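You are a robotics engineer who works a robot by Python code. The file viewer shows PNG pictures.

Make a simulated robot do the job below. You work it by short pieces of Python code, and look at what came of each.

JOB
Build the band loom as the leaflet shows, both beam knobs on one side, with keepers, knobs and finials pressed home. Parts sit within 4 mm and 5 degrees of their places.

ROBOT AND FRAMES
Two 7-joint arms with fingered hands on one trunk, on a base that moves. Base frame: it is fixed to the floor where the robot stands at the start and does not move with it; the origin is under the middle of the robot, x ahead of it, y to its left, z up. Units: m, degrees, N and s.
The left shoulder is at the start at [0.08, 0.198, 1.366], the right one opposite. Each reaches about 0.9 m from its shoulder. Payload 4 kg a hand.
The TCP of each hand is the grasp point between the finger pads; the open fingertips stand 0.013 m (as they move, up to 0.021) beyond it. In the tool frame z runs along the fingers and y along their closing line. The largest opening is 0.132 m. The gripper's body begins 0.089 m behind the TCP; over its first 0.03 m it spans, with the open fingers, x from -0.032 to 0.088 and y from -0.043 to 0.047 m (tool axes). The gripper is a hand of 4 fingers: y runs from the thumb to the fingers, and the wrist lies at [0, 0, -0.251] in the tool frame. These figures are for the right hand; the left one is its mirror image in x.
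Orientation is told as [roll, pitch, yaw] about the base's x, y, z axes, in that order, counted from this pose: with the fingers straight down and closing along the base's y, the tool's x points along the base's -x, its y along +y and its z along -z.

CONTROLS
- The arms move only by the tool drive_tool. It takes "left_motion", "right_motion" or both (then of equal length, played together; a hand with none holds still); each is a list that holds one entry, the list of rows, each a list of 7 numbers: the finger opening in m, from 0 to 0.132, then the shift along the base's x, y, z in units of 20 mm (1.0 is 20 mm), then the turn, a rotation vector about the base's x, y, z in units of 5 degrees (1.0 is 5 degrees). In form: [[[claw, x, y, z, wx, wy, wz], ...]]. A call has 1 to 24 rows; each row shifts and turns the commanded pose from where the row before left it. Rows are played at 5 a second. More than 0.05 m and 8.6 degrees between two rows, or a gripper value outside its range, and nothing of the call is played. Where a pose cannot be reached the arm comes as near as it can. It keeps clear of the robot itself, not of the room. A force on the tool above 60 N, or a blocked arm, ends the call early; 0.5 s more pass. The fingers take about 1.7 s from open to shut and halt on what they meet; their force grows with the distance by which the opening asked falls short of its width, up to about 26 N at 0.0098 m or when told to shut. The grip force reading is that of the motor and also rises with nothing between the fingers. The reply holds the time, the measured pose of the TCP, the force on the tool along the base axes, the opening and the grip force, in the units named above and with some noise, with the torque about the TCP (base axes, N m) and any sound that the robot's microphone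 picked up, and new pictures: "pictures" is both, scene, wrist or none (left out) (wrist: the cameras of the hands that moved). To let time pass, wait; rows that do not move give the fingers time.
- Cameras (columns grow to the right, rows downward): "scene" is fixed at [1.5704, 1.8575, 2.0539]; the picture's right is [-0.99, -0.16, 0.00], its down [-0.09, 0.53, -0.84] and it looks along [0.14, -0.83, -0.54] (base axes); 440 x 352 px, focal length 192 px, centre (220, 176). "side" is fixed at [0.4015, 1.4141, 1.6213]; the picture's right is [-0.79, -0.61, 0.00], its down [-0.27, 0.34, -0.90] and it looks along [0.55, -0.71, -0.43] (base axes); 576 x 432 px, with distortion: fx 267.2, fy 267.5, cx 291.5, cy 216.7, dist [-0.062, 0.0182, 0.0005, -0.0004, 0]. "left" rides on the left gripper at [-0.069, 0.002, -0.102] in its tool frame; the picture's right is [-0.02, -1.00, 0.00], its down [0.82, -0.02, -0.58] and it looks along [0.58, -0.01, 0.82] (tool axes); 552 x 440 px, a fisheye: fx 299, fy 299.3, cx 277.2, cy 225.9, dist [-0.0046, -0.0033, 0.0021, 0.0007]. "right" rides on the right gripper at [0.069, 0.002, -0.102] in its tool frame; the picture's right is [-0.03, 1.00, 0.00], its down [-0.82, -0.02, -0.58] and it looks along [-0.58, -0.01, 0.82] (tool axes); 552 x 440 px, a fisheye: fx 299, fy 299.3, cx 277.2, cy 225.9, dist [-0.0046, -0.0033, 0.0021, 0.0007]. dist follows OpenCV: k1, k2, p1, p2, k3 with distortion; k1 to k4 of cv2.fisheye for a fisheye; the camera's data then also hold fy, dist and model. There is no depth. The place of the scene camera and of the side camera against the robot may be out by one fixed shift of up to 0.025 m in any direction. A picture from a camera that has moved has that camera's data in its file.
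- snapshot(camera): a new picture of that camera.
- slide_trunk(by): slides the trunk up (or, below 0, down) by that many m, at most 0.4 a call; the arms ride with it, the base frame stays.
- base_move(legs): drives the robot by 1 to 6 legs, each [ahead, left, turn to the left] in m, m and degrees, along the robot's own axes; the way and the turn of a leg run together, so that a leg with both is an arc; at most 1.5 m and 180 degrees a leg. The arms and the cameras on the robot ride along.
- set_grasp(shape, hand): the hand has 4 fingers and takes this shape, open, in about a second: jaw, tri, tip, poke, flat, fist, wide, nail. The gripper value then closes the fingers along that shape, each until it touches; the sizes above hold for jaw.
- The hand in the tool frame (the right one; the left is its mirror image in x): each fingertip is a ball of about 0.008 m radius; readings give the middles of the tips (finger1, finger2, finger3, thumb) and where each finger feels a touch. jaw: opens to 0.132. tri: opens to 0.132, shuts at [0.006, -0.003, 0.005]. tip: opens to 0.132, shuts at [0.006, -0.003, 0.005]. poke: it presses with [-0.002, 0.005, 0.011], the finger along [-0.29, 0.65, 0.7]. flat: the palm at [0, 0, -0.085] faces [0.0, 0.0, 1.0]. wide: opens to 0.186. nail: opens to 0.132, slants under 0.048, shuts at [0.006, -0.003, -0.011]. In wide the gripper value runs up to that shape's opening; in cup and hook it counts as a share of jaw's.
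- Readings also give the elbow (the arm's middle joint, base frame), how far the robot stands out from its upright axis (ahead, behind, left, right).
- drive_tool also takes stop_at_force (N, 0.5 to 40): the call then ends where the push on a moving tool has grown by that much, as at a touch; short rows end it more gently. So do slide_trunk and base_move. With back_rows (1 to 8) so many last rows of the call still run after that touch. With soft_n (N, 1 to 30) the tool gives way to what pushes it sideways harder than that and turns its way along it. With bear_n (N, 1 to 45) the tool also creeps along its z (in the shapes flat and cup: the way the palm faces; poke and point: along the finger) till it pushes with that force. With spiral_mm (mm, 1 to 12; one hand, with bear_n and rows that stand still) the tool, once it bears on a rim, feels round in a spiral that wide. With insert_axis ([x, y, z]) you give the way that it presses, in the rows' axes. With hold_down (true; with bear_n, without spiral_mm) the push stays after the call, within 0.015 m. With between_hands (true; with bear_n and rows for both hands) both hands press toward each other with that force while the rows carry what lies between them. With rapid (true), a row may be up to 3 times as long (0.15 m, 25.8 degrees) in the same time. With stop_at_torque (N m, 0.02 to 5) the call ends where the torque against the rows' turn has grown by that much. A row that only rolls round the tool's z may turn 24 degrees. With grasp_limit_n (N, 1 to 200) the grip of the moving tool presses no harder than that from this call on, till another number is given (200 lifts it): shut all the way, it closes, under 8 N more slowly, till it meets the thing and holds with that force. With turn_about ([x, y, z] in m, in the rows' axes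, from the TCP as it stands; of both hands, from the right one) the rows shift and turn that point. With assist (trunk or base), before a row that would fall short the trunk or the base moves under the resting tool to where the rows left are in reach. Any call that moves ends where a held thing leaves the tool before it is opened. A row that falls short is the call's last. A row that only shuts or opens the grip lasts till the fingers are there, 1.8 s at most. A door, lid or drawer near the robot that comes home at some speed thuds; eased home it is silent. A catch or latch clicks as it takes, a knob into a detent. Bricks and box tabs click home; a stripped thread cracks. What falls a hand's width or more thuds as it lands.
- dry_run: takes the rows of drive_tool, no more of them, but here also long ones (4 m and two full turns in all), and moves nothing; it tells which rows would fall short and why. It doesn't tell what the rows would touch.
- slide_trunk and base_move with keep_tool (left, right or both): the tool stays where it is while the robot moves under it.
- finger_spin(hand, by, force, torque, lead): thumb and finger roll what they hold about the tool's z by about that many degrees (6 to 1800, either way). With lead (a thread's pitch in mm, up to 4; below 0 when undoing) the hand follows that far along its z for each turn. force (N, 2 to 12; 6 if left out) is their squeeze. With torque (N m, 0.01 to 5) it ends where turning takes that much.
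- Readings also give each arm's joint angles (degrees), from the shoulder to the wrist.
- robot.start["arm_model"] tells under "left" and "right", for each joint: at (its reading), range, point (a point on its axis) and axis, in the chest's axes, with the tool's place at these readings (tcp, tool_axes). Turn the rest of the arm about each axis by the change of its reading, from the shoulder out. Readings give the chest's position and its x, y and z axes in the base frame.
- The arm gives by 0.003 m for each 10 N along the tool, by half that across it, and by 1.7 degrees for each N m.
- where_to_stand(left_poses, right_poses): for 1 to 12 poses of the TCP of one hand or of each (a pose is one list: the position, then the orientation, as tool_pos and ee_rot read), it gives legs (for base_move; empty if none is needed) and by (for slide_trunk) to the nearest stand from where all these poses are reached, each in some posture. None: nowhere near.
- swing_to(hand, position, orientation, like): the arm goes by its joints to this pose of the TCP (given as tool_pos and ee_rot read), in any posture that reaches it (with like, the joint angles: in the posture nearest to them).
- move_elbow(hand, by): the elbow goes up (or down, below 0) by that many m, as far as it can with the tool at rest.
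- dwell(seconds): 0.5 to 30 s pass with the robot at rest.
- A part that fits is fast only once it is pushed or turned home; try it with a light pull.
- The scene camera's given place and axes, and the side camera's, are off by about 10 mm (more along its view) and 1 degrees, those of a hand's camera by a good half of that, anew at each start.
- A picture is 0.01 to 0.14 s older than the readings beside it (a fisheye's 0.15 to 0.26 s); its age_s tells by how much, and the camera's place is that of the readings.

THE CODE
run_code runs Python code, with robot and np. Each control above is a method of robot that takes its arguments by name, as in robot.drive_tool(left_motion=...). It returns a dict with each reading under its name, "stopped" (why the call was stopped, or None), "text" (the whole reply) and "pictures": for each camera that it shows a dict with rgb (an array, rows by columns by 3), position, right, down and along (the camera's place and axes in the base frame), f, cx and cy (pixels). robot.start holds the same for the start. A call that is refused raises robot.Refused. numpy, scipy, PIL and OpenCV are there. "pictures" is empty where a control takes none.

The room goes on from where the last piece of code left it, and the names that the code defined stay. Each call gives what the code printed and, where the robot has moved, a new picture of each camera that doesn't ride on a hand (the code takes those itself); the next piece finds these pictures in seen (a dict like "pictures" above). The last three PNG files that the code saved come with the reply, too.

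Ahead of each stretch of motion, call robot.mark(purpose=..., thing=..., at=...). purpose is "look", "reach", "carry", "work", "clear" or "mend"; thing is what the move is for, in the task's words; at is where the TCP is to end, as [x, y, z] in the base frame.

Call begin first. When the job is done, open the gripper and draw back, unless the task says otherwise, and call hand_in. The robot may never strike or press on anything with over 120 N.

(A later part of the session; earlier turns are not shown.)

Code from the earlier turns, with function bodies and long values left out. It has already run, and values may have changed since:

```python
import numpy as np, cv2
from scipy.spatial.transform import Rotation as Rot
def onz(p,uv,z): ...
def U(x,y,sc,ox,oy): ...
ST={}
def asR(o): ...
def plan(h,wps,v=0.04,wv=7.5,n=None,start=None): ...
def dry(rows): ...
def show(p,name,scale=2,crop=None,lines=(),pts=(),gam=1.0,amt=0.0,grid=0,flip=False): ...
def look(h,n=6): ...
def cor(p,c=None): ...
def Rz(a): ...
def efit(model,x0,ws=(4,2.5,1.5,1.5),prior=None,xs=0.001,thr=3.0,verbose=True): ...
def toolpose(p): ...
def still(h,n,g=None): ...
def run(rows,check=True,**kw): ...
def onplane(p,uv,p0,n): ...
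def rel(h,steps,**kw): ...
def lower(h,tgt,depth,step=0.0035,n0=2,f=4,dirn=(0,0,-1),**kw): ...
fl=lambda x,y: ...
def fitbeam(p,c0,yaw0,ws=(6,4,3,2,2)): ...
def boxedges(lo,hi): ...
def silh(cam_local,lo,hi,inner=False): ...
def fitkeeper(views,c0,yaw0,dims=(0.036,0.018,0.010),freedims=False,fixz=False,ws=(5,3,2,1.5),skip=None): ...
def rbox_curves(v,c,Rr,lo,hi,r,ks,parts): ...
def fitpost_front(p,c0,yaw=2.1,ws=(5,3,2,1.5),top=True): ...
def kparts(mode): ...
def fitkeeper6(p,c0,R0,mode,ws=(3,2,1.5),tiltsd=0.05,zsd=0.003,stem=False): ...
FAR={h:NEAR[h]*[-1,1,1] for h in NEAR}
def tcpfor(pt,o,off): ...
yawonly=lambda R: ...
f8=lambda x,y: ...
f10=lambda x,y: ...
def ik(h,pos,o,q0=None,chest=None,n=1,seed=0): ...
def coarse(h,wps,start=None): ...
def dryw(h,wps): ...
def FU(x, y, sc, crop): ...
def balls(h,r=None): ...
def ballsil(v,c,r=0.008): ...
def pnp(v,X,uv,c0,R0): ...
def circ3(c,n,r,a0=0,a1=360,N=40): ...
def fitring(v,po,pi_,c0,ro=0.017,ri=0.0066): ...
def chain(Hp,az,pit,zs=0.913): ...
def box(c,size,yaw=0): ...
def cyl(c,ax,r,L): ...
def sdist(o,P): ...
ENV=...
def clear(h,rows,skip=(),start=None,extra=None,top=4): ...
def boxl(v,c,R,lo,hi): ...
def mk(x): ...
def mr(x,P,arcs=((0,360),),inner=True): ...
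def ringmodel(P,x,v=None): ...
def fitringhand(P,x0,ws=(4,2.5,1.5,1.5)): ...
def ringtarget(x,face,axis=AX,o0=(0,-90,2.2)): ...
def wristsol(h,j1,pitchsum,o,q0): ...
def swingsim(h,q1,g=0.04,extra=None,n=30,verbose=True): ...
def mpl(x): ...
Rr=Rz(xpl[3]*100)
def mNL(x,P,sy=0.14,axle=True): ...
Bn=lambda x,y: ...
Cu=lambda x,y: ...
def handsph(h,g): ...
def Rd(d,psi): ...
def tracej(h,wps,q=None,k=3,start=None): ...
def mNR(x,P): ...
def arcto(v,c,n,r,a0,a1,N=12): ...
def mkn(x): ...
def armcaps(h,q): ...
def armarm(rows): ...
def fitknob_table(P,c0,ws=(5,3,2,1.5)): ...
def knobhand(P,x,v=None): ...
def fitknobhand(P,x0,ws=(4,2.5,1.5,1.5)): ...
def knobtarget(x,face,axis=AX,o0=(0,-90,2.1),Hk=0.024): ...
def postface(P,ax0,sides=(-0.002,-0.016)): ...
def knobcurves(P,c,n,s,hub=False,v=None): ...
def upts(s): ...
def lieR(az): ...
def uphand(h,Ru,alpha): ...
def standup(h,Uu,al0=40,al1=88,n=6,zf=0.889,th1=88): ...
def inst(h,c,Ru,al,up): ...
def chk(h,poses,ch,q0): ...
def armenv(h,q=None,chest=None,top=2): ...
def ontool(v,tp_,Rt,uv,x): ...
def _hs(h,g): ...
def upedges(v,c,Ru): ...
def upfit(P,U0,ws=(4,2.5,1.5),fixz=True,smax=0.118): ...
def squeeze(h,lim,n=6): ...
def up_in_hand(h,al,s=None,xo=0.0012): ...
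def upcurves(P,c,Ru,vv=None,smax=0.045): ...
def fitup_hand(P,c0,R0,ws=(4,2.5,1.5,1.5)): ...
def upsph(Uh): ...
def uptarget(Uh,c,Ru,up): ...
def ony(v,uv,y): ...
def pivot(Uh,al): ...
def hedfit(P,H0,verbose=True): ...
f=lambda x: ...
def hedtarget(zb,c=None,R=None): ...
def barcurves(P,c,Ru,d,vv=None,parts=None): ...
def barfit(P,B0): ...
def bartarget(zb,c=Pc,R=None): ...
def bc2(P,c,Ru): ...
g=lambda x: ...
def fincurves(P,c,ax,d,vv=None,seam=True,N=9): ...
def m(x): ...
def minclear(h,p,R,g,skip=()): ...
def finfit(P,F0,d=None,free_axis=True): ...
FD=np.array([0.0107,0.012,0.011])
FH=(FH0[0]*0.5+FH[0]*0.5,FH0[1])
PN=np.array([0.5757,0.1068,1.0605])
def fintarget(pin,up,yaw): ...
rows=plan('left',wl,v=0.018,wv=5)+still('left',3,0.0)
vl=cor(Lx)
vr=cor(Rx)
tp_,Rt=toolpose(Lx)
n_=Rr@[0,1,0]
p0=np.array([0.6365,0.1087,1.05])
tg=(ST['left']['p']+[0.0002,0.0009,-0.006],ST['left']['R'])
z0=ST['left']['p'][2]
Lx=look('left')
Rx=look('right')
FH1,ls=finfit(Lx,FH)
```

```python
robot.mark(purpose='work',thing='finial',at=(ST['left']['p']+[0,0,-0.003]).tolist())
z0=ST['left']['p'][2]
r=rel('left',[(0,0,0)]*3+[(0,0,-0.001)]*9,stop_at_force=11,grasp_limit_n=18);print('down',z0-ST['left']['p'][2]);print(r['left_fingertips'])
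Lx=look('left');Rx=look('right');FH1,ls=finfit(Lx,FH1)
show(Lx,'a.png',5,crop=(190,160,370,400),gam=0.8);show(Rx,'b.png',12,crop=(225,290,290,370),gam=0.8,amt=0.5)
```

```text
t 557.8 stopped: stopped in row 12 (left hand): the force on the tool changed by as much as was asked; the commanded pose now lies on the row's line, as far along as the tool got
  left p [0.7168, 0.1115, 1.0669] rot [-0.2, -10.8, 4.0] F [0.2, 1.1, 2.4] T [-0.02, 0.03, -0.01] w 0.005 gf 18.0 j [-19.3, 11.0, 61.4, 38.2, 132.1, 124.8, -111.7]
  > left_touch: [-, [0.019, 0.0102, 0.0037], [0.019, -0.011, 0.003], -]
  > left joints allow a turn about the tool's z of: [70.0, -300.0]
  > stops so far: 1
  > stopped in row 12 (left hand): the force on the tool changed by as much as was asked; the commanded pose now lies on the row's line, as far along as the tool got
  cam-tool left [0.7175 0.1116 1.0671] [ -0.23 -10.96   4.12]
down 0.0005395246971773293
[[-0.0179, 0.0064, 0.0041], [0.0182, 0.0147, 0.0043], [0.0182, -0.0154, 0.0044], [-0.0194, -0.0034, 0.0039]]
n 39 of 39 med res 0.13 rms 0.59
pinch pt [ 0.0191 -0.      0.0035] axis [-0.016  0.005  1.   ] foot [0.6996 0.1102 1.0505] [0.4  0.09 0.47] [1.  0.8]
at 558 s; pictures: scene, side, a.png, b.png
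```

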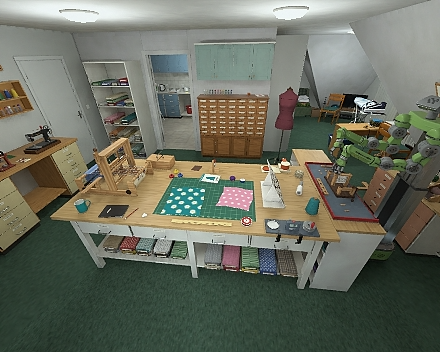

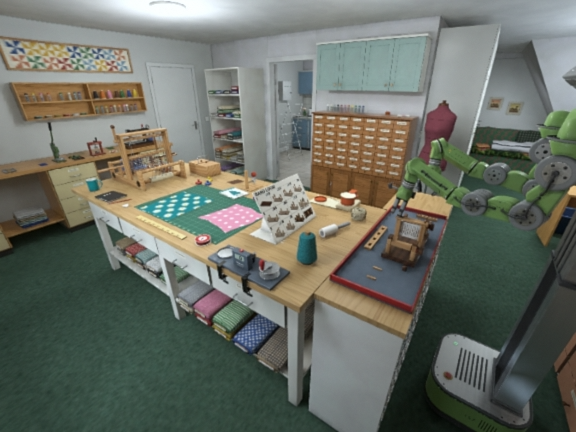

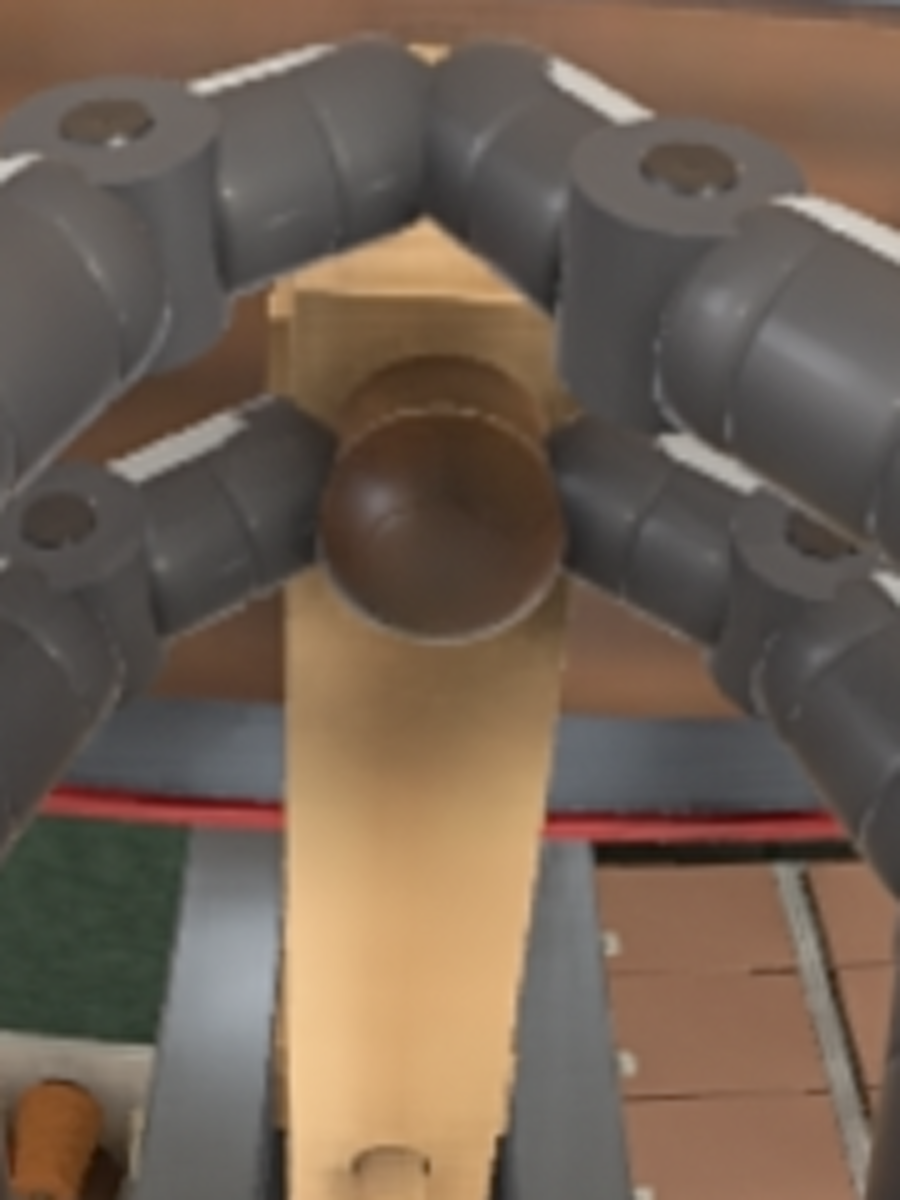

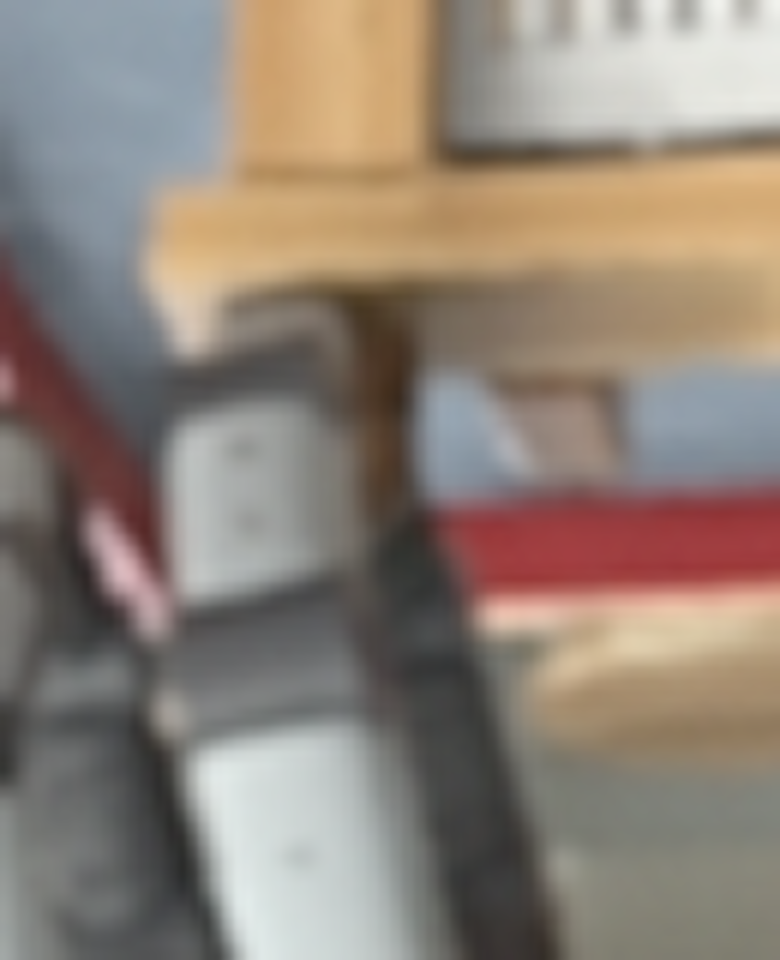

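```python
tp_,Rt=toolpose(Lx);foot=tp_+Rt@FH1[0];dome=np.array([foot[0],foot[1],1.0725]);print(dome)
ENV['finF']=cyl([0.6995,0.111,1.0605],[0,0,1],0.0105,0.024)
Rp=asR([0,-2,4]);PT=np.array([0.018,0,0.0142]);H1=dome+[0,0,0.006]-Rp@PT;print(H1,ST['left']['p'])
p0=ST['left']['p'].copy();R0=ST['left']['R']
rows=still('left',1,0.03)+plan('left',[(p0+[0,0,0.014],R0,0.03),(H1,Rp,0.022)],v=0.012,start=(p0,R0,0.03))+still('left',4,0.0)
print(np.array(rows).round(2));print(dry({'left':rows}))
robot.mark(purpose='reach',thing='finial',at=H1.tolist())
r=run({'left':rows},grasp_limit_n=8);print(r['left_fingertips'])
Lx=look('left');Rx=look('right')
x=efit(lambda x:fincurves(Lx,x,[0,0,1],FD),foot,ws=(4,2,1.5),prior=lambda x:[(x[2]-1.049)/0.002]);print(x.round(4),efit.sd*1000,balls('left'))
show(Lx,'a.png',5,crop=(190,160,370,400),gam=0.8);show(Rx,'b.png',12,crop=(225,290,290,370),gam=0.8,amt=0.5)
```

```text
[0.6996 0.1102 1.0725]
[0.7171 0.1115 1.0933] [0.7175 0.1116 1.0671]
[[ 0.03  0.    0.    0.    0.    0.    0.  ]
 [ 0.03  0.    0.    0.31  0.    0.    0.  ]
 [ 0.03 -0.   -0.    0.39 -0.    0.02 -0.  ]
 [ 0.03 -0.01 -0.    0.36 -0.05  1.02 -0.01]
 [ 0.02 -0.01 -0.    0.24 -0.03  0.75 -0.01]
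 [ 0.    0.    0.    0.    0.    0.    0.  ]
 [ 0.    0.    0.    0.    0.    0.    0.  ]
 [ 0.    0.    0.    0.    0.    0.    0.  ]
 [ 0.    0.    0.    0.    0.    0.    0.  ]]
every row is in reach
t 561.8 stopped: None
  left p [0.7157, 0.1108, 1.0906] rot [-0.2, -1.8, 3.9] F [-0.2, -0.4, 0.2] T [0.0, 0.02, 0.01] w 0.0 gf 7.8 j [-17.8, 22.6, 60.3, 25.4, 128.8, 135.2, -119.1]
  > left_mean force: [0.27, 0.17, -0.14]
  > right_mean force: [-0.14, -0.16, -0.01]
  > left joints allow a turn about the tool's z of: [60.0, -310.0]
  > heard: snap
  > stops so far: 1
  cam-tool left [0.7165 0.1117 1.0904] [-0.05 -1.89  4.02]
[[-0.0179, 0.0077, 0.0049], [0.0178, 0.0058, 0.0045], [0.018, -0.0065, 0.0051], [-0.0189, -0.0036, 0.0043]]
n 29 of 39 med res 0.46 rms 0.69
[0.701  0.1106 1.0491] [0.5224 0.1598 0.8759] [[0.734  0.1207 1.0861]
 [0.6985 0.1163 1.0853]
 [0.6992 0.104  1.0847]
 [0.7358 0.1095 1.0867]]
at 562 s; pictures: scene, side, a.png, b.png
```

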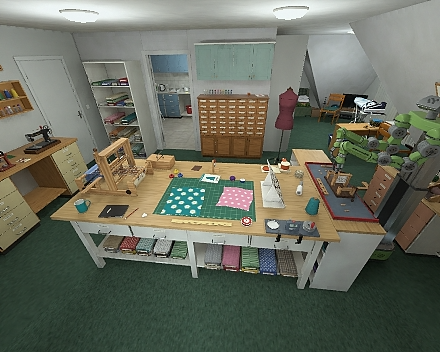

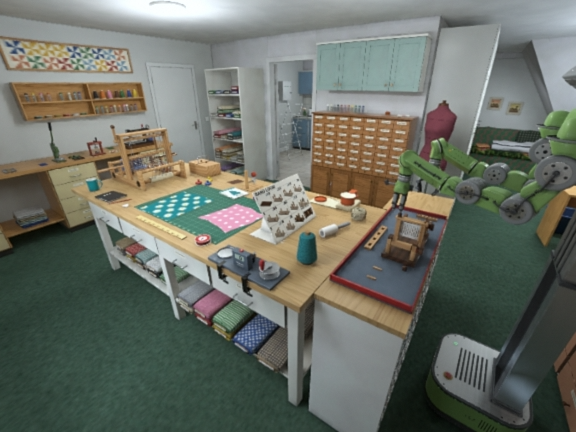

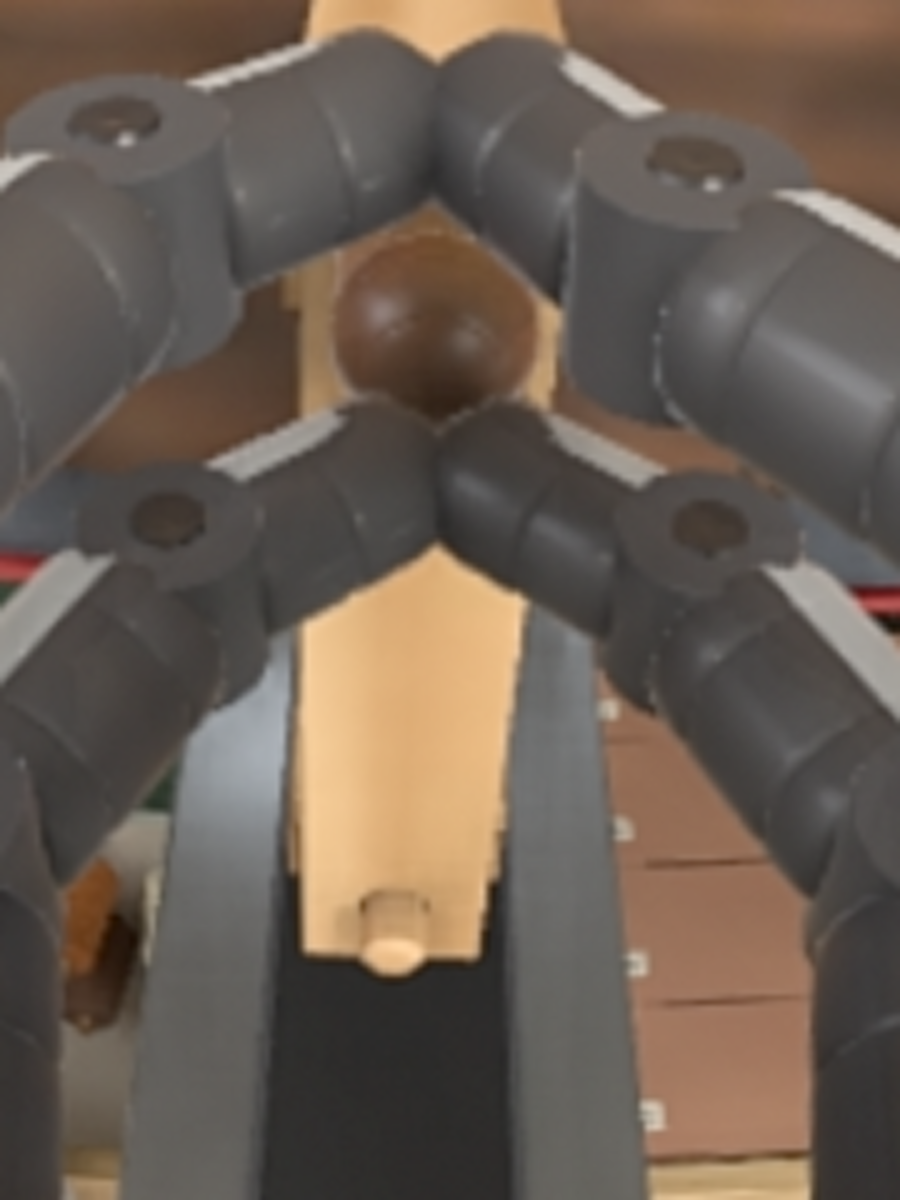

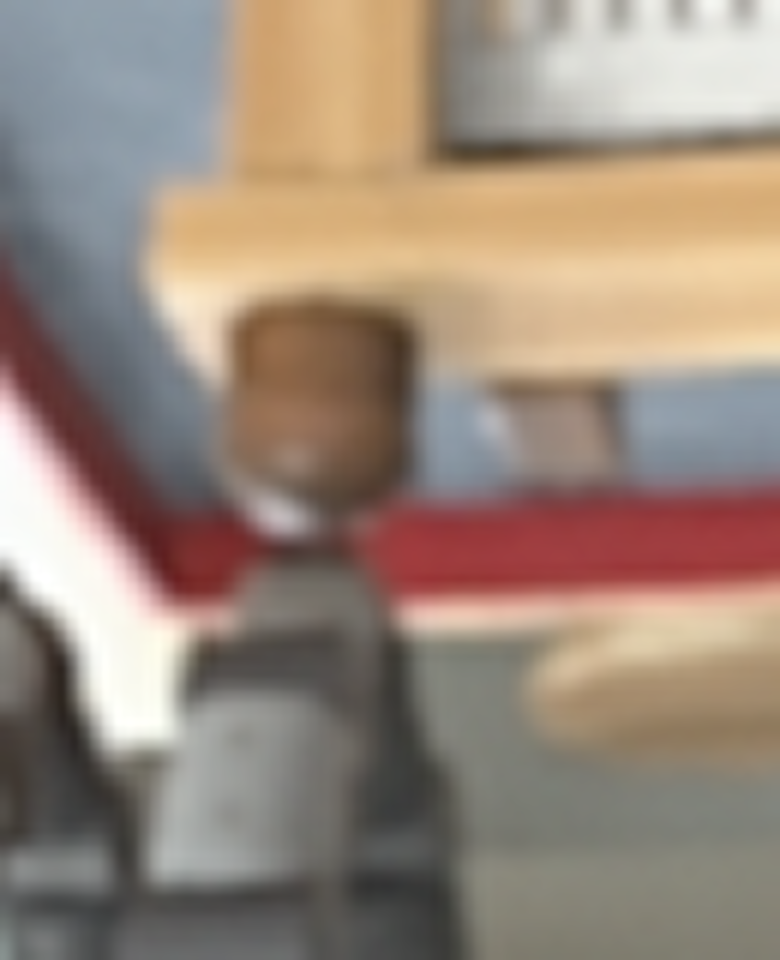

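```python
robot.mark(purpose='work',thing='finial',at=(ST['left']['p']+[0,0,-0.005]).tolist())
Rbefore=Rx;z0=ST['left']['p'][2]
r=rel('left',[(0.0003,0,-0.0015)]*2+[(0,0,-0.0015)]*10,stop_at_force=13);print('down',z0-ST['left']['p'][2]);print(r['left_fingertips'])
Lx=look('left');Rx=look('right')
show(Lx,'a.png',5,crop=(190,160,370,400),gam=0.8);show(Rx,'b.png',12,crop=(225,290,290,370),gam=0.8,amt=0.5)
```

```text
t 564.5 stopped: stopped in row 11 (left hand): the force on the tool changed by as much as was asked; the commanded pose now lies on the row's line, as far along as the tool got
  left p [0.7176, 0.1115, 1.084] rot [-0.1, -1.8, 4.0] F [-0.2, 0.8, 2.5] T [-0.01, 0.04, 0.06] w 0.0 gf 8.0 j [-17.8, 23.0, 58.9, 25.8, 129.6, 134.2, -118.5]
  > left joints allow a turn about the tool's z of: [60.0, -310.0]
  > stops so far: 1
  > stopped in row 11 (left hand): the force on the tool changed by as much as was asked; the commanded pose now lies on the row's line, as far along as the tool got
  cam-tool left [0.7183 0.1129 1.0859] [ 0.02 -1.83  4.04]
down 0.004532681293414331
[[-0.0179, 0.0077, 0.0049], [0.0178, 0.0058, 0.0045], [0.0175, -0.0055, 0.0049], [-0.0189, -0.0036, 0.0043]]
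at 565 s; pictures: scene, side, a.png, b.png
```

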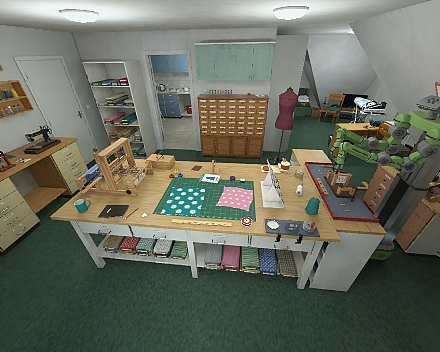

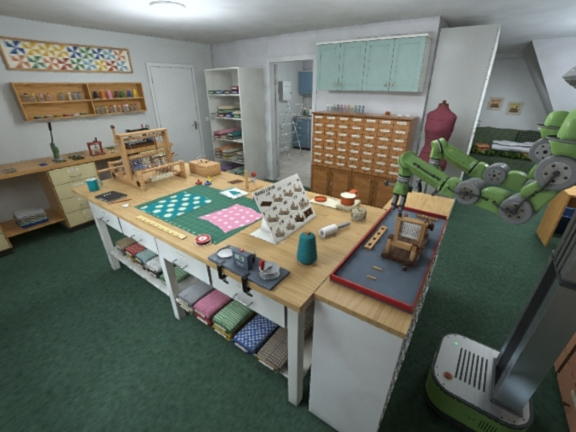

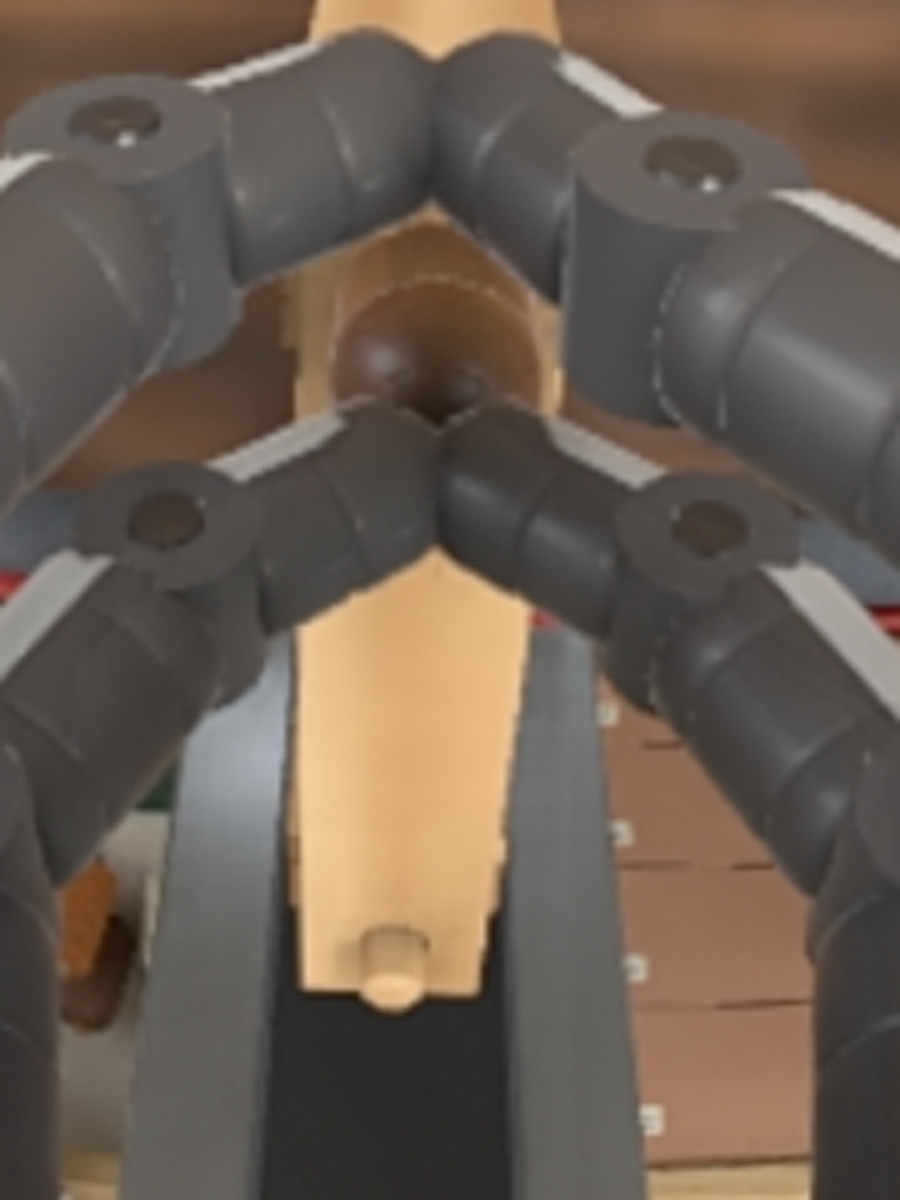

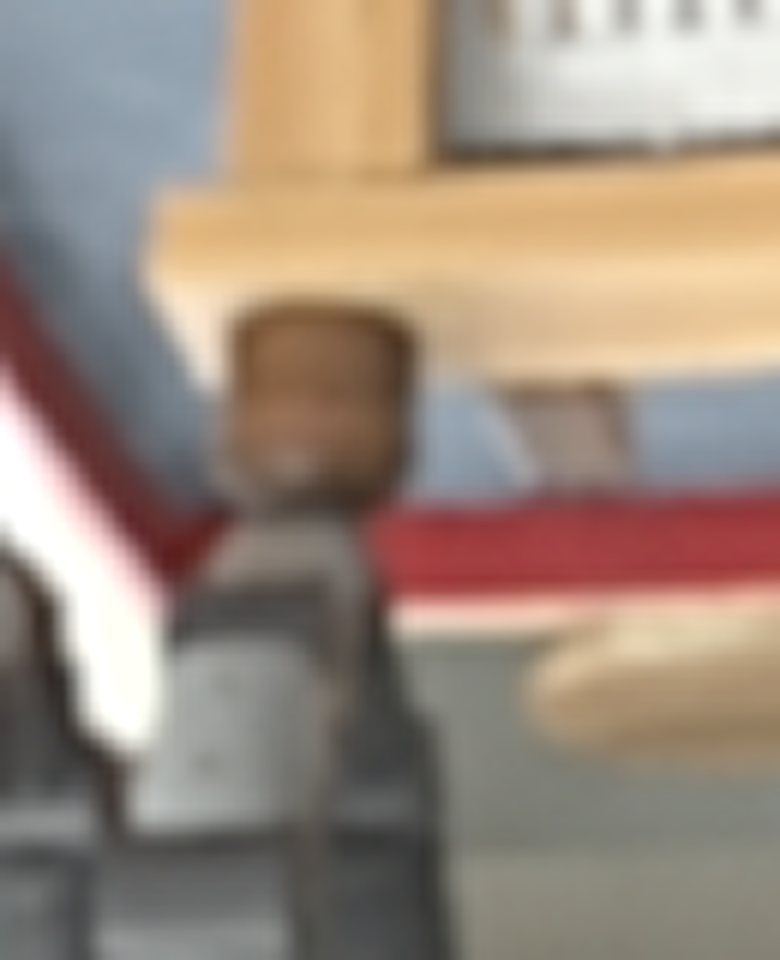

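```python
F1=np.array([0.5863,0.3212,0.890]);ENV['fin1']=cyl(F1+[0,0,0.0115],[0,0,1],0.0105,0.023)
Rg=asR([0,-9,88]);G1=F1+[0,0,0.0097]-Rg@FAR['left'];print(G1,minclear('left',G1,Rg,0.03,('fin1','floor')))
p0=ST['left']['p'].copy();R0=ST['left']['R']
wl=[(p0+[0,0.004,0.014],R0,0.0),([0.66,0.25,1.085],[0,-5,42],0.033),(G1+[0.004,0.006,0.115],Rg,0.033),(G1+[0,0,0.04],Rg,0.033)]
rows=plan('left',wl,v=0.028)+still('left',3,0.033)
print(len(rows),dry({'left':rows}));clear('left',rows,top=6);tracej('left',wl+[(G1,Rg)])
e,q=ik('left',G1,Rg)[0];armenv('left',q)
```

```text
[0.5869 0.3382 0.9072] (np.float64(21.0), 'NL')
21 every row is in reach
   clear finF 6.3 mm row 0 [0.018, -0.008, 0.005]
   clear pinF 18.4 mm row 0 [0.018, -0.008, 0.005]
   clear fin1 21.3 mm row 17 [0.018, -0.024, 0.005]
   clear bar 31.3 mm row 0 [0.018, -0.008, 0.005]
   clear beamL 35.3 mm row 17 [0.018, -0.052, -0.041]
   clear NL 35.5 mm row 17 [0.018, 0.038, -0.075]
[0.718 0.117 1.1  ] 0.0 [ -17.   24.   60.   24.  128.  136. -120.] elbow [0.42 0.2  1.29]
[0.66  0.25  1.085] 0.0 [  -5.   -4.   77.   42.  118.  145. -103.] elbow [0.35 0.26 1.24]
[0.591 0.344 1.022] 0.0 [  5. -18.  69.  61. 113. 145. -68.] elbow [0.29 0.28 1.18]
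[0.587 0.338 0.947] 0.0 [  4. -15.  55.  66. 123. 131. -55.] elbow [0.28 0.28 1.15]
[0.587 0.338 0.907] 0.0 [  4. -13.  48.  65. 129. 122. -49.] elbow [0.28 0.28 1.14]
left arm [(38, 'NL'), (58, 'knL')]
at 565 s; pictures: scene, side
```

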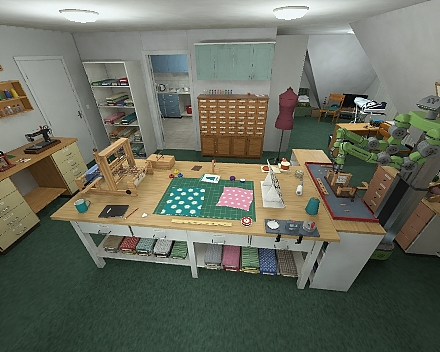

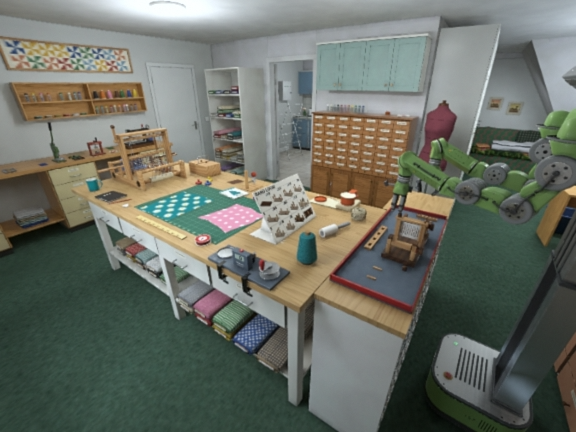

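```python
robot.mark(purpose='reach',thing='finial',at=G1.tolist())
r=run({'left':rows})
Lx=look('left');Rx=look('right')
x=efit(lambda x:fincurves(Lx,np.r_[x,0.890],[0,0,1],FD,seam=False),F1[:2],ws=(6,4,2,1.5));print(x)
show(Lx,'a.png',2,gam=0.8,lines=[l for _,l in fincurves(Lx,np.r_[x,0.890],[0,0,1],FD)]);show(Rx,'b.png',7,crop=(230,240,380,365),gam=0.9)
```

```text
t 568.9 stopped: None
  left p [0.5849, 0.3367, 0.9452] rot [0.1, -9.1, 87.7] F [0.1, 0.6, -0.5] T [0.0, 0.02, 0.02] w 0.0331 gf 0.0 j [3.2, -16.4, 55.1, 66.0, 123.6, 130.1, -55.0]
  > left_mean force: [0.16, 0.32, -0.18]
  > right_mean force: [-0.25, 0.11, 0.18]
  > left joints allow a turn about the tool's z of: [130.0, -240.0]
  > stops so far: 1
  cam-tool left [0.5854 0.3392 0.9457] [ 0.04 -9.09 87.62]
n 28 of 30 med res 0.56 rms 0.71
[0.583  0.3219]
at 569 s; pictures: scene, side, a.png, b.png
```

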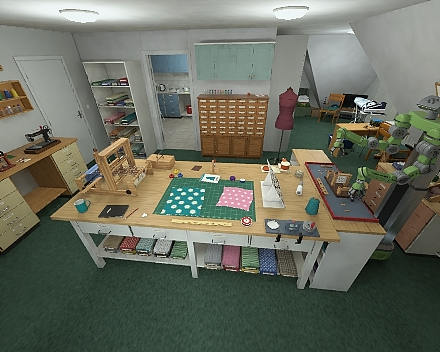

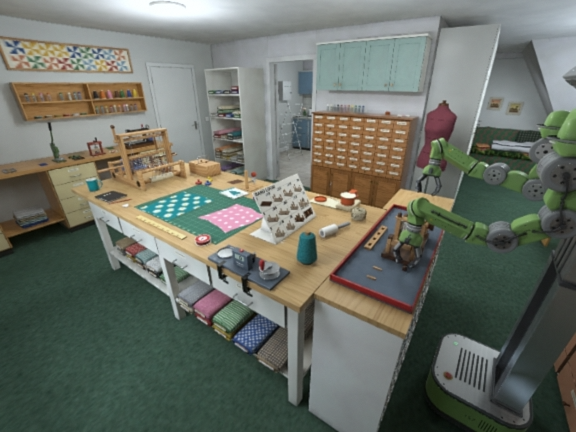

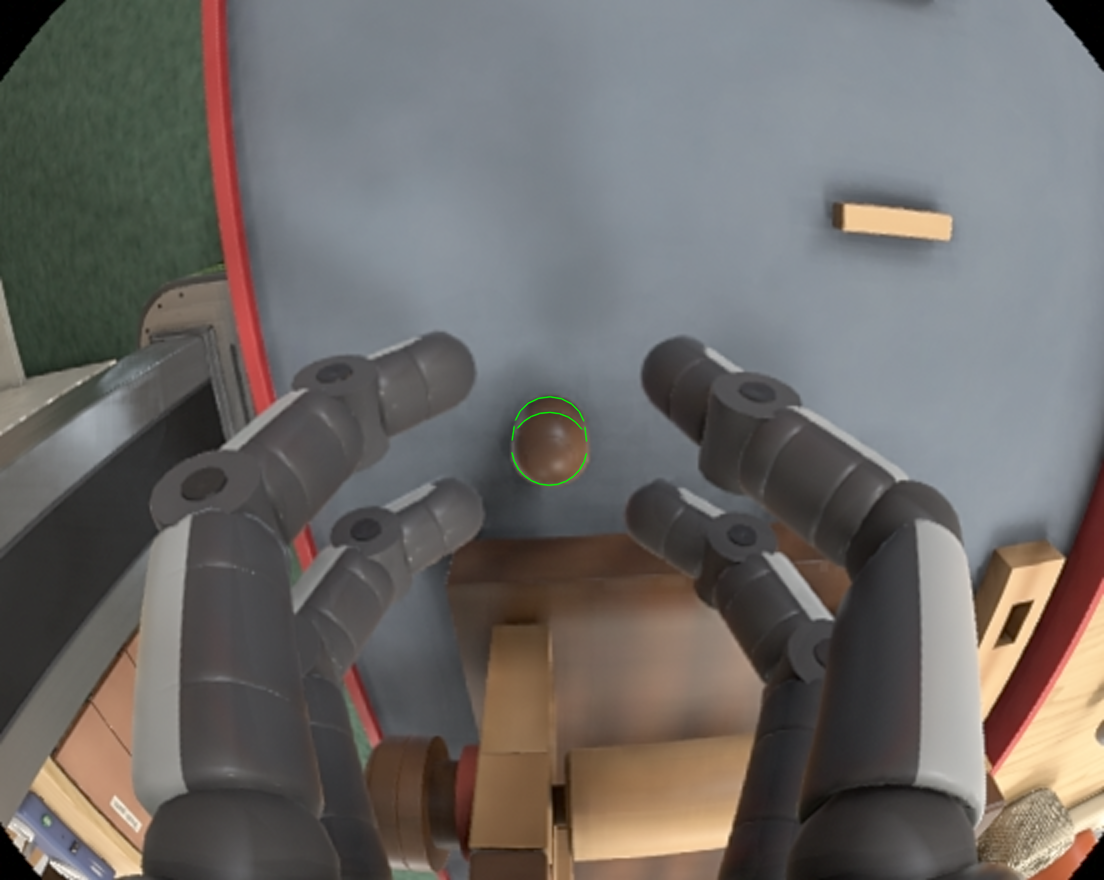

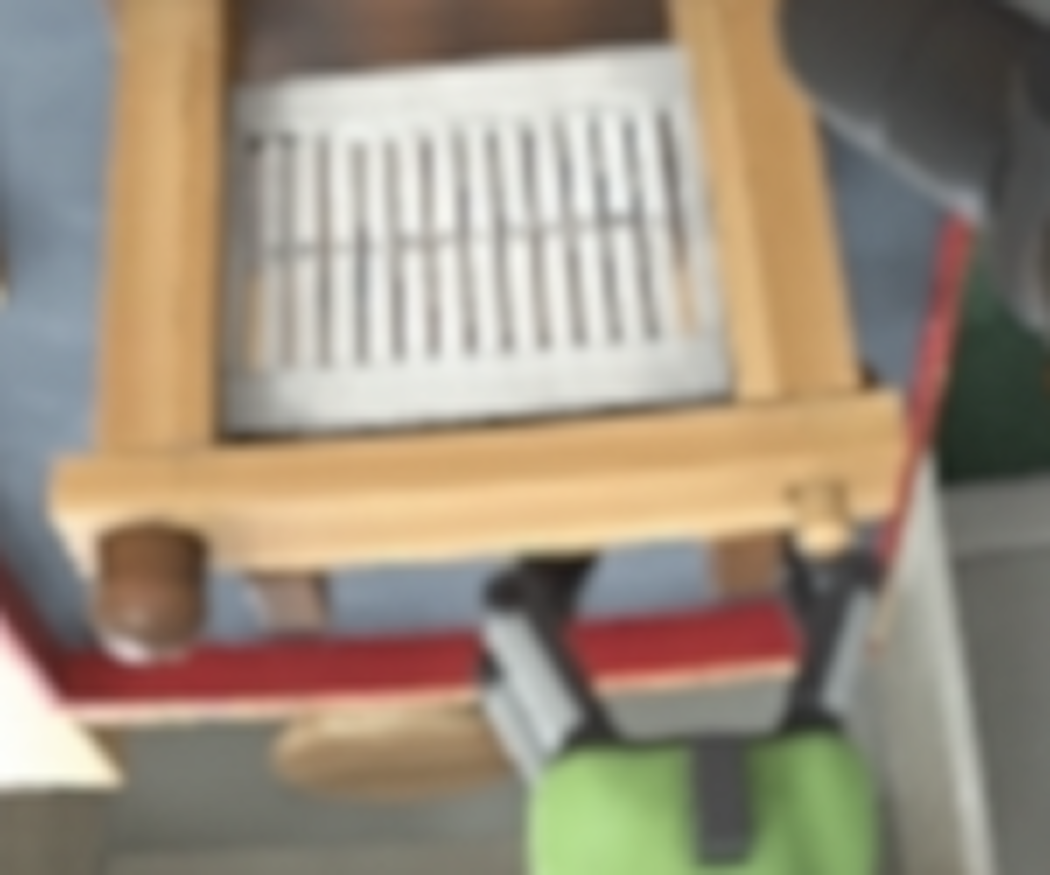

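```python
F1=np.r_[x,0.890];ENV['fin1']=cyl(F1+[0,0,0.0115],[0,0,1],0.0105,0.023)
G1=F1+[0,0,0.0092]-Rg@FAR['left']
rows=plan('left',[(G1+[0,0,0.022],Rg,0.030),(G1,Rg,0.030)],v=0.008)+still('left',3,0.030);clear('left',rows,top=4)
r=run({'left':rows},stop_at_force=3)
Lx=look('left')
x=efit(lambda x:fincurves(Lx,x,[0,0,1],FD,seam=False),F1,ws=(4,2,1.5),prior=lambda x:[(x[2]-0.890)/0.001]);print(x.round(4),efit.sd*1000)
print((balls('left')-x)@Rz(88))
show(Lx,'a.png',5,crop=(200,160,360,320),gam=0.7,lines=[l for _,l in fincurves(Lx,x,[0,0,1],FD)])
```

```text
clear floor 2.4 mm row 6 [0.018, -0.023, 0.005]
   clear fin1 3.7 mm row 4 [0.018, 0.023, 0.005]
   clear NL 21.0 mm row 6 [0.0, 0.0, -0.15]
   clear plate 23.1 mm row 6 [0.018, -0.042, -0.022]
t 571.4 stopped: None
  left p [0.5839, 0.3379, 0.9059] rot [0.1, -9.2, 88.1] F [-0.4, 0.2, 0.1] T [0.04, 0.0, 0.0] w 0.03 gf 0.2 j [3.1, -14.3, 48.3, 65.7, 128.4, 122.4, -49.0]
  > left_mean force: [-0.01, -0.05, -0.23]
  > right_mean force: [-0.05, -0.32, -0.54]
  > left joints allow a turn about the tool's z of: [130.0, -230.0]
  > stops so far: 1
  cam-tool left [0.5851 0.3383 0.9073] [ 0.15 -9.32 88.15]
n 29 of 30 med res 0.4 rms 0.59
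[0.5846 0.3219 0.8906] [0.1229 0.5336 0.8174]
[[ 0.0345  0.0225  0.0147]
 [-0.0003  0.0221  0.0091]
 [ 0.0004 -0.023   0.0084]
 [ 0.0369 -0.0229  0.0136]]
at 571 s; pictures: scene, side, a.png
```

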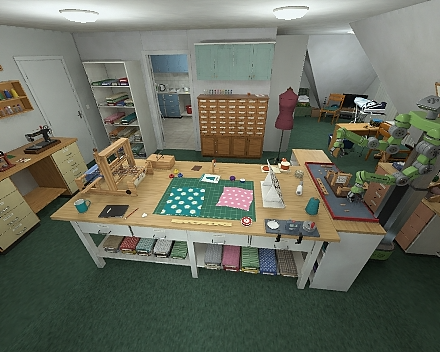

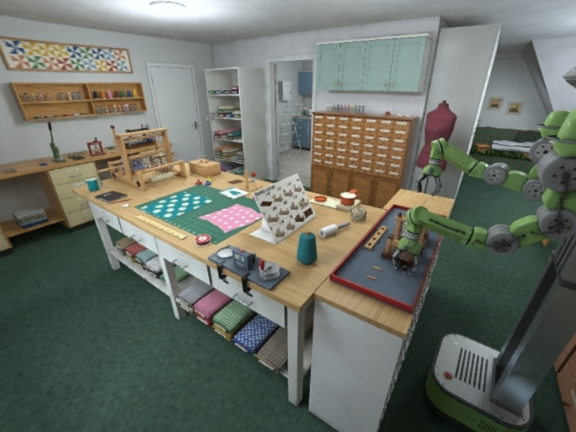

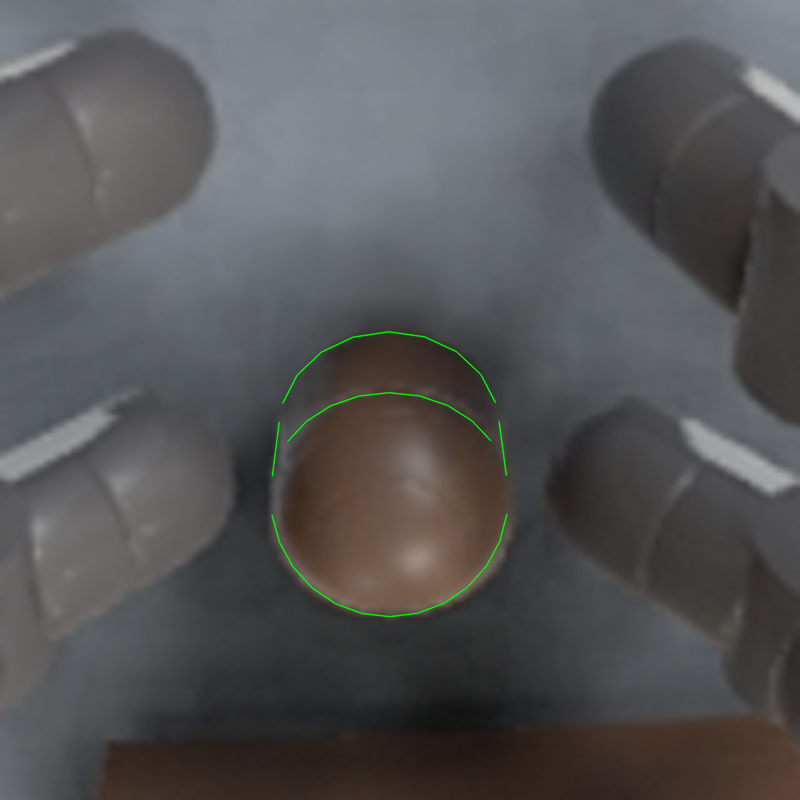

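```python
r=squeeze('left',6,n=4)
Lx=look('left');show(Lx,'a.png',5,crop=(200,160,360,320),gam=0.7)
x=efit(lambda x:fincurves(Lx,np.r_[x,0.890],[0,0,1],FD),x[:2],ws=(4,2,1.5));tp_,Rt=toolpose(Lx);FH=(Rt.T@(np.r_[x,0.890]-tp_),Rt.T@[0,0,1]);print(FH,FH[0]+FH[1]*0.0095)
```

```text
t 574.0 stopped: None
  left p [0.5839, 0.3379, 0.9059] rot [0.1, -9.2, 88.1] F [0.2, -0.3, 1.0] T [-0.03, 0.0, 0.01] w 0.0029 gf 5.6 j [3.1, -14.4, 48.3, 65.7, 128.4, 122.5, -49.0]
  > left_mean force: [-0.01, 0.05, -0.03]
  > left_touch: [-, [0.0183, 0.0115, 0.0034], [0.019, -0.0116, 0.0039], -]
  > right_mean force: [-0.13, -0.04, -0.22]
  > left joints allow a turn about the tool's z of: [130.0, -230.0]
  > stops so far: 1
  cam-tool left [0.5851 0.3383 0.9072] [ 0.15 -9.32 88.16]
[[-0.0178, 0.0074, 0.0054], [0.018, 0.0164, 0.0045], [0.0182, -0.0175, 0.0048], [-0.0187, -0.0049, 0.0047]] [None, [0.0183, 0.0115, 0.0034], [0.019, -0.0116, 0.0039], None]
n 36 of 39 med res 0.5 rms 0.73
(array([ 0.0199, -0.0001,  0.0141]), array([-0.162 ,  0.0026, -0.9868])) [ 0.0184 -0.      0.0048]
at 574 s; pictures: scene, side, a.png
```

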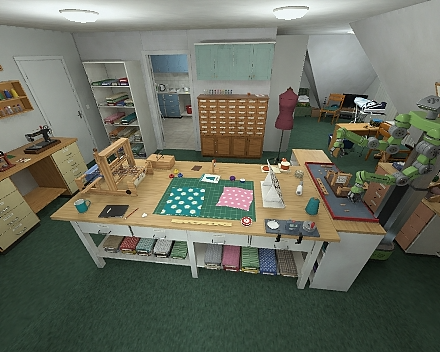

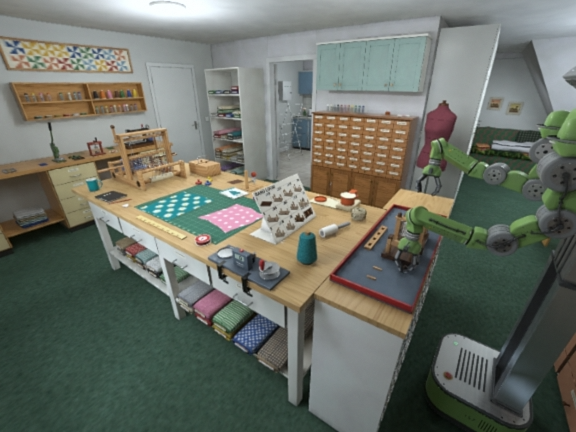

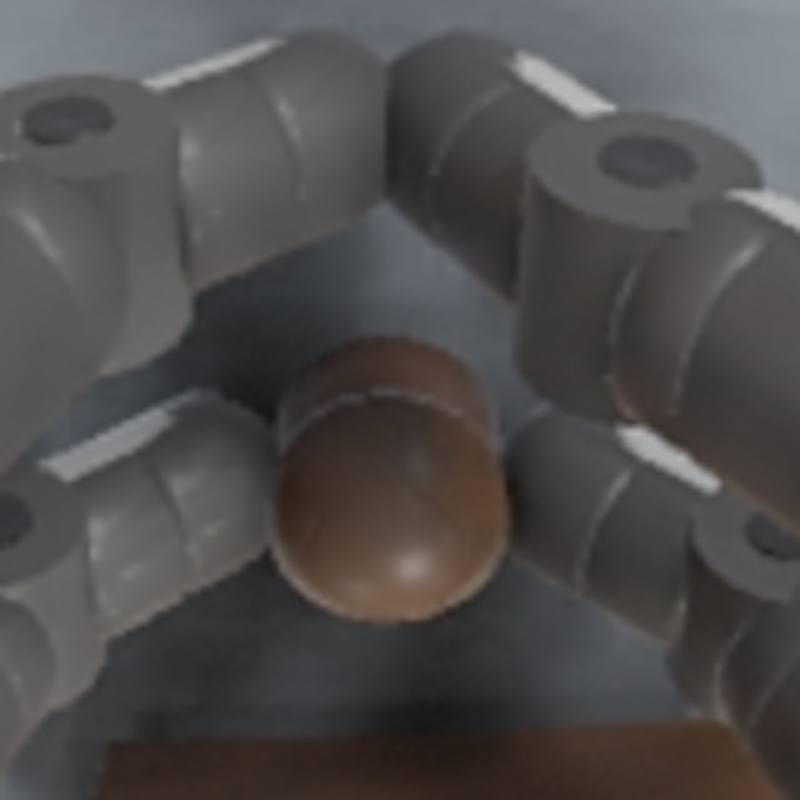

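```python
ENV.pop('fin1',None)
def fintarget(pin,up,yaw):
    R=asR([0,-9.3,yaw]);a=R@FH[1];c=np.cross(a,[0,0,1]);R=Rot.from_rotvec(c).as_matrix()@R;return pin+[0,0,up]-R@FH[0],R
T6=fintarget(PN,0.013,4)
robot.mark(purpose='carry',thing='finial',at=T6[0].tolist())
r=rel('left',[(0,0,0.003),(0,0,0.005),(0,0,0.006),(0,0,0.006)]+[(0,0,0)]*3)
Lx=look('left');FH1,ls=finfit(Lx,FH);show(Lx,'a.png',5,crop=(200,160,360,320),gam=0.7)
p0=ST['left']['p'].copy()
fs=np.array([[*(FH[0]+FH[1]*0.011),0.012],[*(FH[0]+FH[1]*0.005),0.0105]])
wl=[(p0+[0.003,0.002,0.08],[0,-9.3,80],0.0),([0.595,0.26,1.075],[0,-9.3,42],0.0),(T6[0]+[0.0,0.03,0.004],T6[1],0.0),(T6[0],T6[1],0.0)]
rows=plan('left',wl,v=0.02,wv=6)+still('left',3,0.0);print(len(rows),dry({'left':rows}));clear('left',rows,extra=fs,top=5);armarm({'left':rows});tracej('left',wl)
```

```text
t 575.4 stopped: None
  left p [0.5828, 0.3351, 0.9266] rot [0.1, -9.2, 88.1] F [0.2, -0.4, 0.3] T [-0.01, 0.0, -0.01] w 0.0029 gf 6.1 j [3.1, -15.7, 51.7, 66.3, 125.8, 126.7, -51.9]
  > left_mean force: [-0.31, -0.14, 0.0]
  > left_touch: [-, [0.0188, 0.0113, 0.0048], [0.0193, -0.0106, 0.0044], -]
  > right_mean force: [-0.43, -0.17, 0.25]
  > left joints allow a turn about the tool's z of: [130.0, -230.0]
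  > stops so far: 1
  cam-tool left [0.5827 0.3395 0.927 ] [ 0.18 -9.18 88.19]
n 43 of 39 med res 0.3 rms 0.58
pinch pt [0.0181 0.     0.0045] axis [-0.012 -0.006  1.   ] foot [0.5823 0.3224 0.9102] [0.43 0.1  0.54] [1.  0.9]
25 every row is in reach
   clear pinN 7.5 mm row 21 [0.019, -0.0, 0.009]
   clear bar 20.5 mm row 21 [0.019, -0.0, 0.009]
   clear floor 22.7 mm row 0 [0.019, -0.0, 0.009]
   clear plate 29.8 mm row 0 [0.018, -0.0, 0.003]
   clear upN 32.0 mm row 21 [0.019, -0.0, 0.009]
arm-arm mm [269, 269, 269, 270, 271, 271, 269, 241, 214, 188, 159, 159, 159]
[0.586 0.341 1.007] 0.0 [  4. -21.  68.  64. 117. 140. -71.] elbow [0.28 0.28 1.18]
[0.595 0.26  1.075] 0.0 [  -7.  -27.   86.   59.  116.  144. -101.] elbow [0.28 0.26 1.22]
[0.593 0.138 1.095] 0.0 [ -21.  -24.   90.   53.  121.  141. -121.] elbow [0.29 0.24 1.23]
[0.593 0.108 1.091] 0.0 [ -26.  -21.   87.   51.  121.  141. -117.] elbow [0.29 0.23 1.23]
at 575 s; pictures: scene, side, a.png
```

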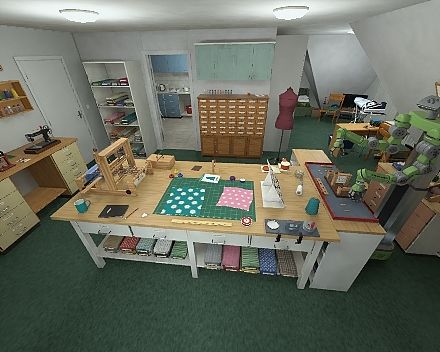

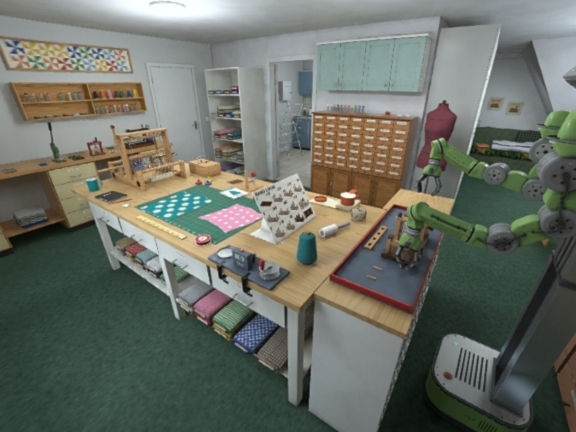

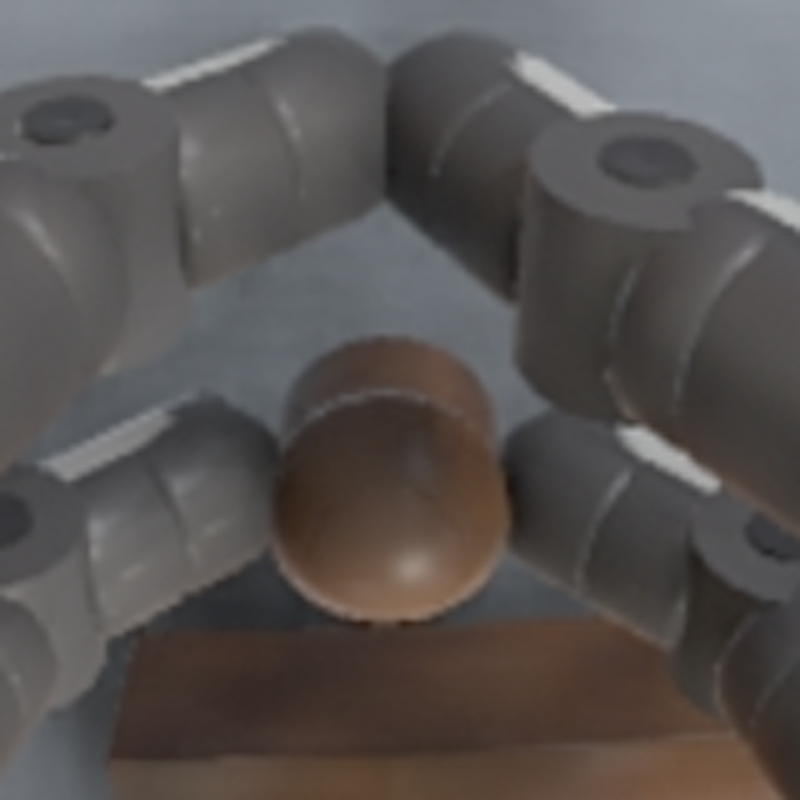

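```python
r=run({'left':rows})
Lx=look('left');Rx=look('right');FH1,ls=finfit(Lx,FH)
show(Lx,'a.png',5,crop=(200,160,360,320),gam=0.8);show(Rx,'b.png',12,crop=(315,295,380,375),gam=0.8,amt=0.5)
```

```text
t 580.6 stopped: None
  left p [0.5947, 0.1053, 1.0902] rot [0.0, -9.2, 4.0] F [0.2, -0.6, 0.4] T [0.0, 0.0, -0.01] w 0.0029 gf 6.0 j [-25.7, -19.1, 84.9, 53.0, 118.6, 143.5, -119.0]
  > left_mean force: [-0.14, -0.27, -0.03]
  > left_touch: [-, [0.0177, 0.0102, 0.0033], [0.0191, -0.0115, 0.0039], -]
  > right_mean force: [0.01, -0.06, -0.02]
  > left joints allow a turn about the tool's z of: [60.0, -310.0]
  > stops so far: 1
  cam-tool left [0.5934 0.1065 1.0921] [ 0.01 -9.14  4.22]
n 43 of 39 med res 0.23 rms 0.52
pinch pt [0.0179 0.0002 0.0041] axis [-0.005  0.017  1.   ] foot [0.5765 0.1053 1.0757] [0.44 0.09 0.56] [0.8 0.8]
at 581 s; pictures: scene, side, a.png, b.png
```

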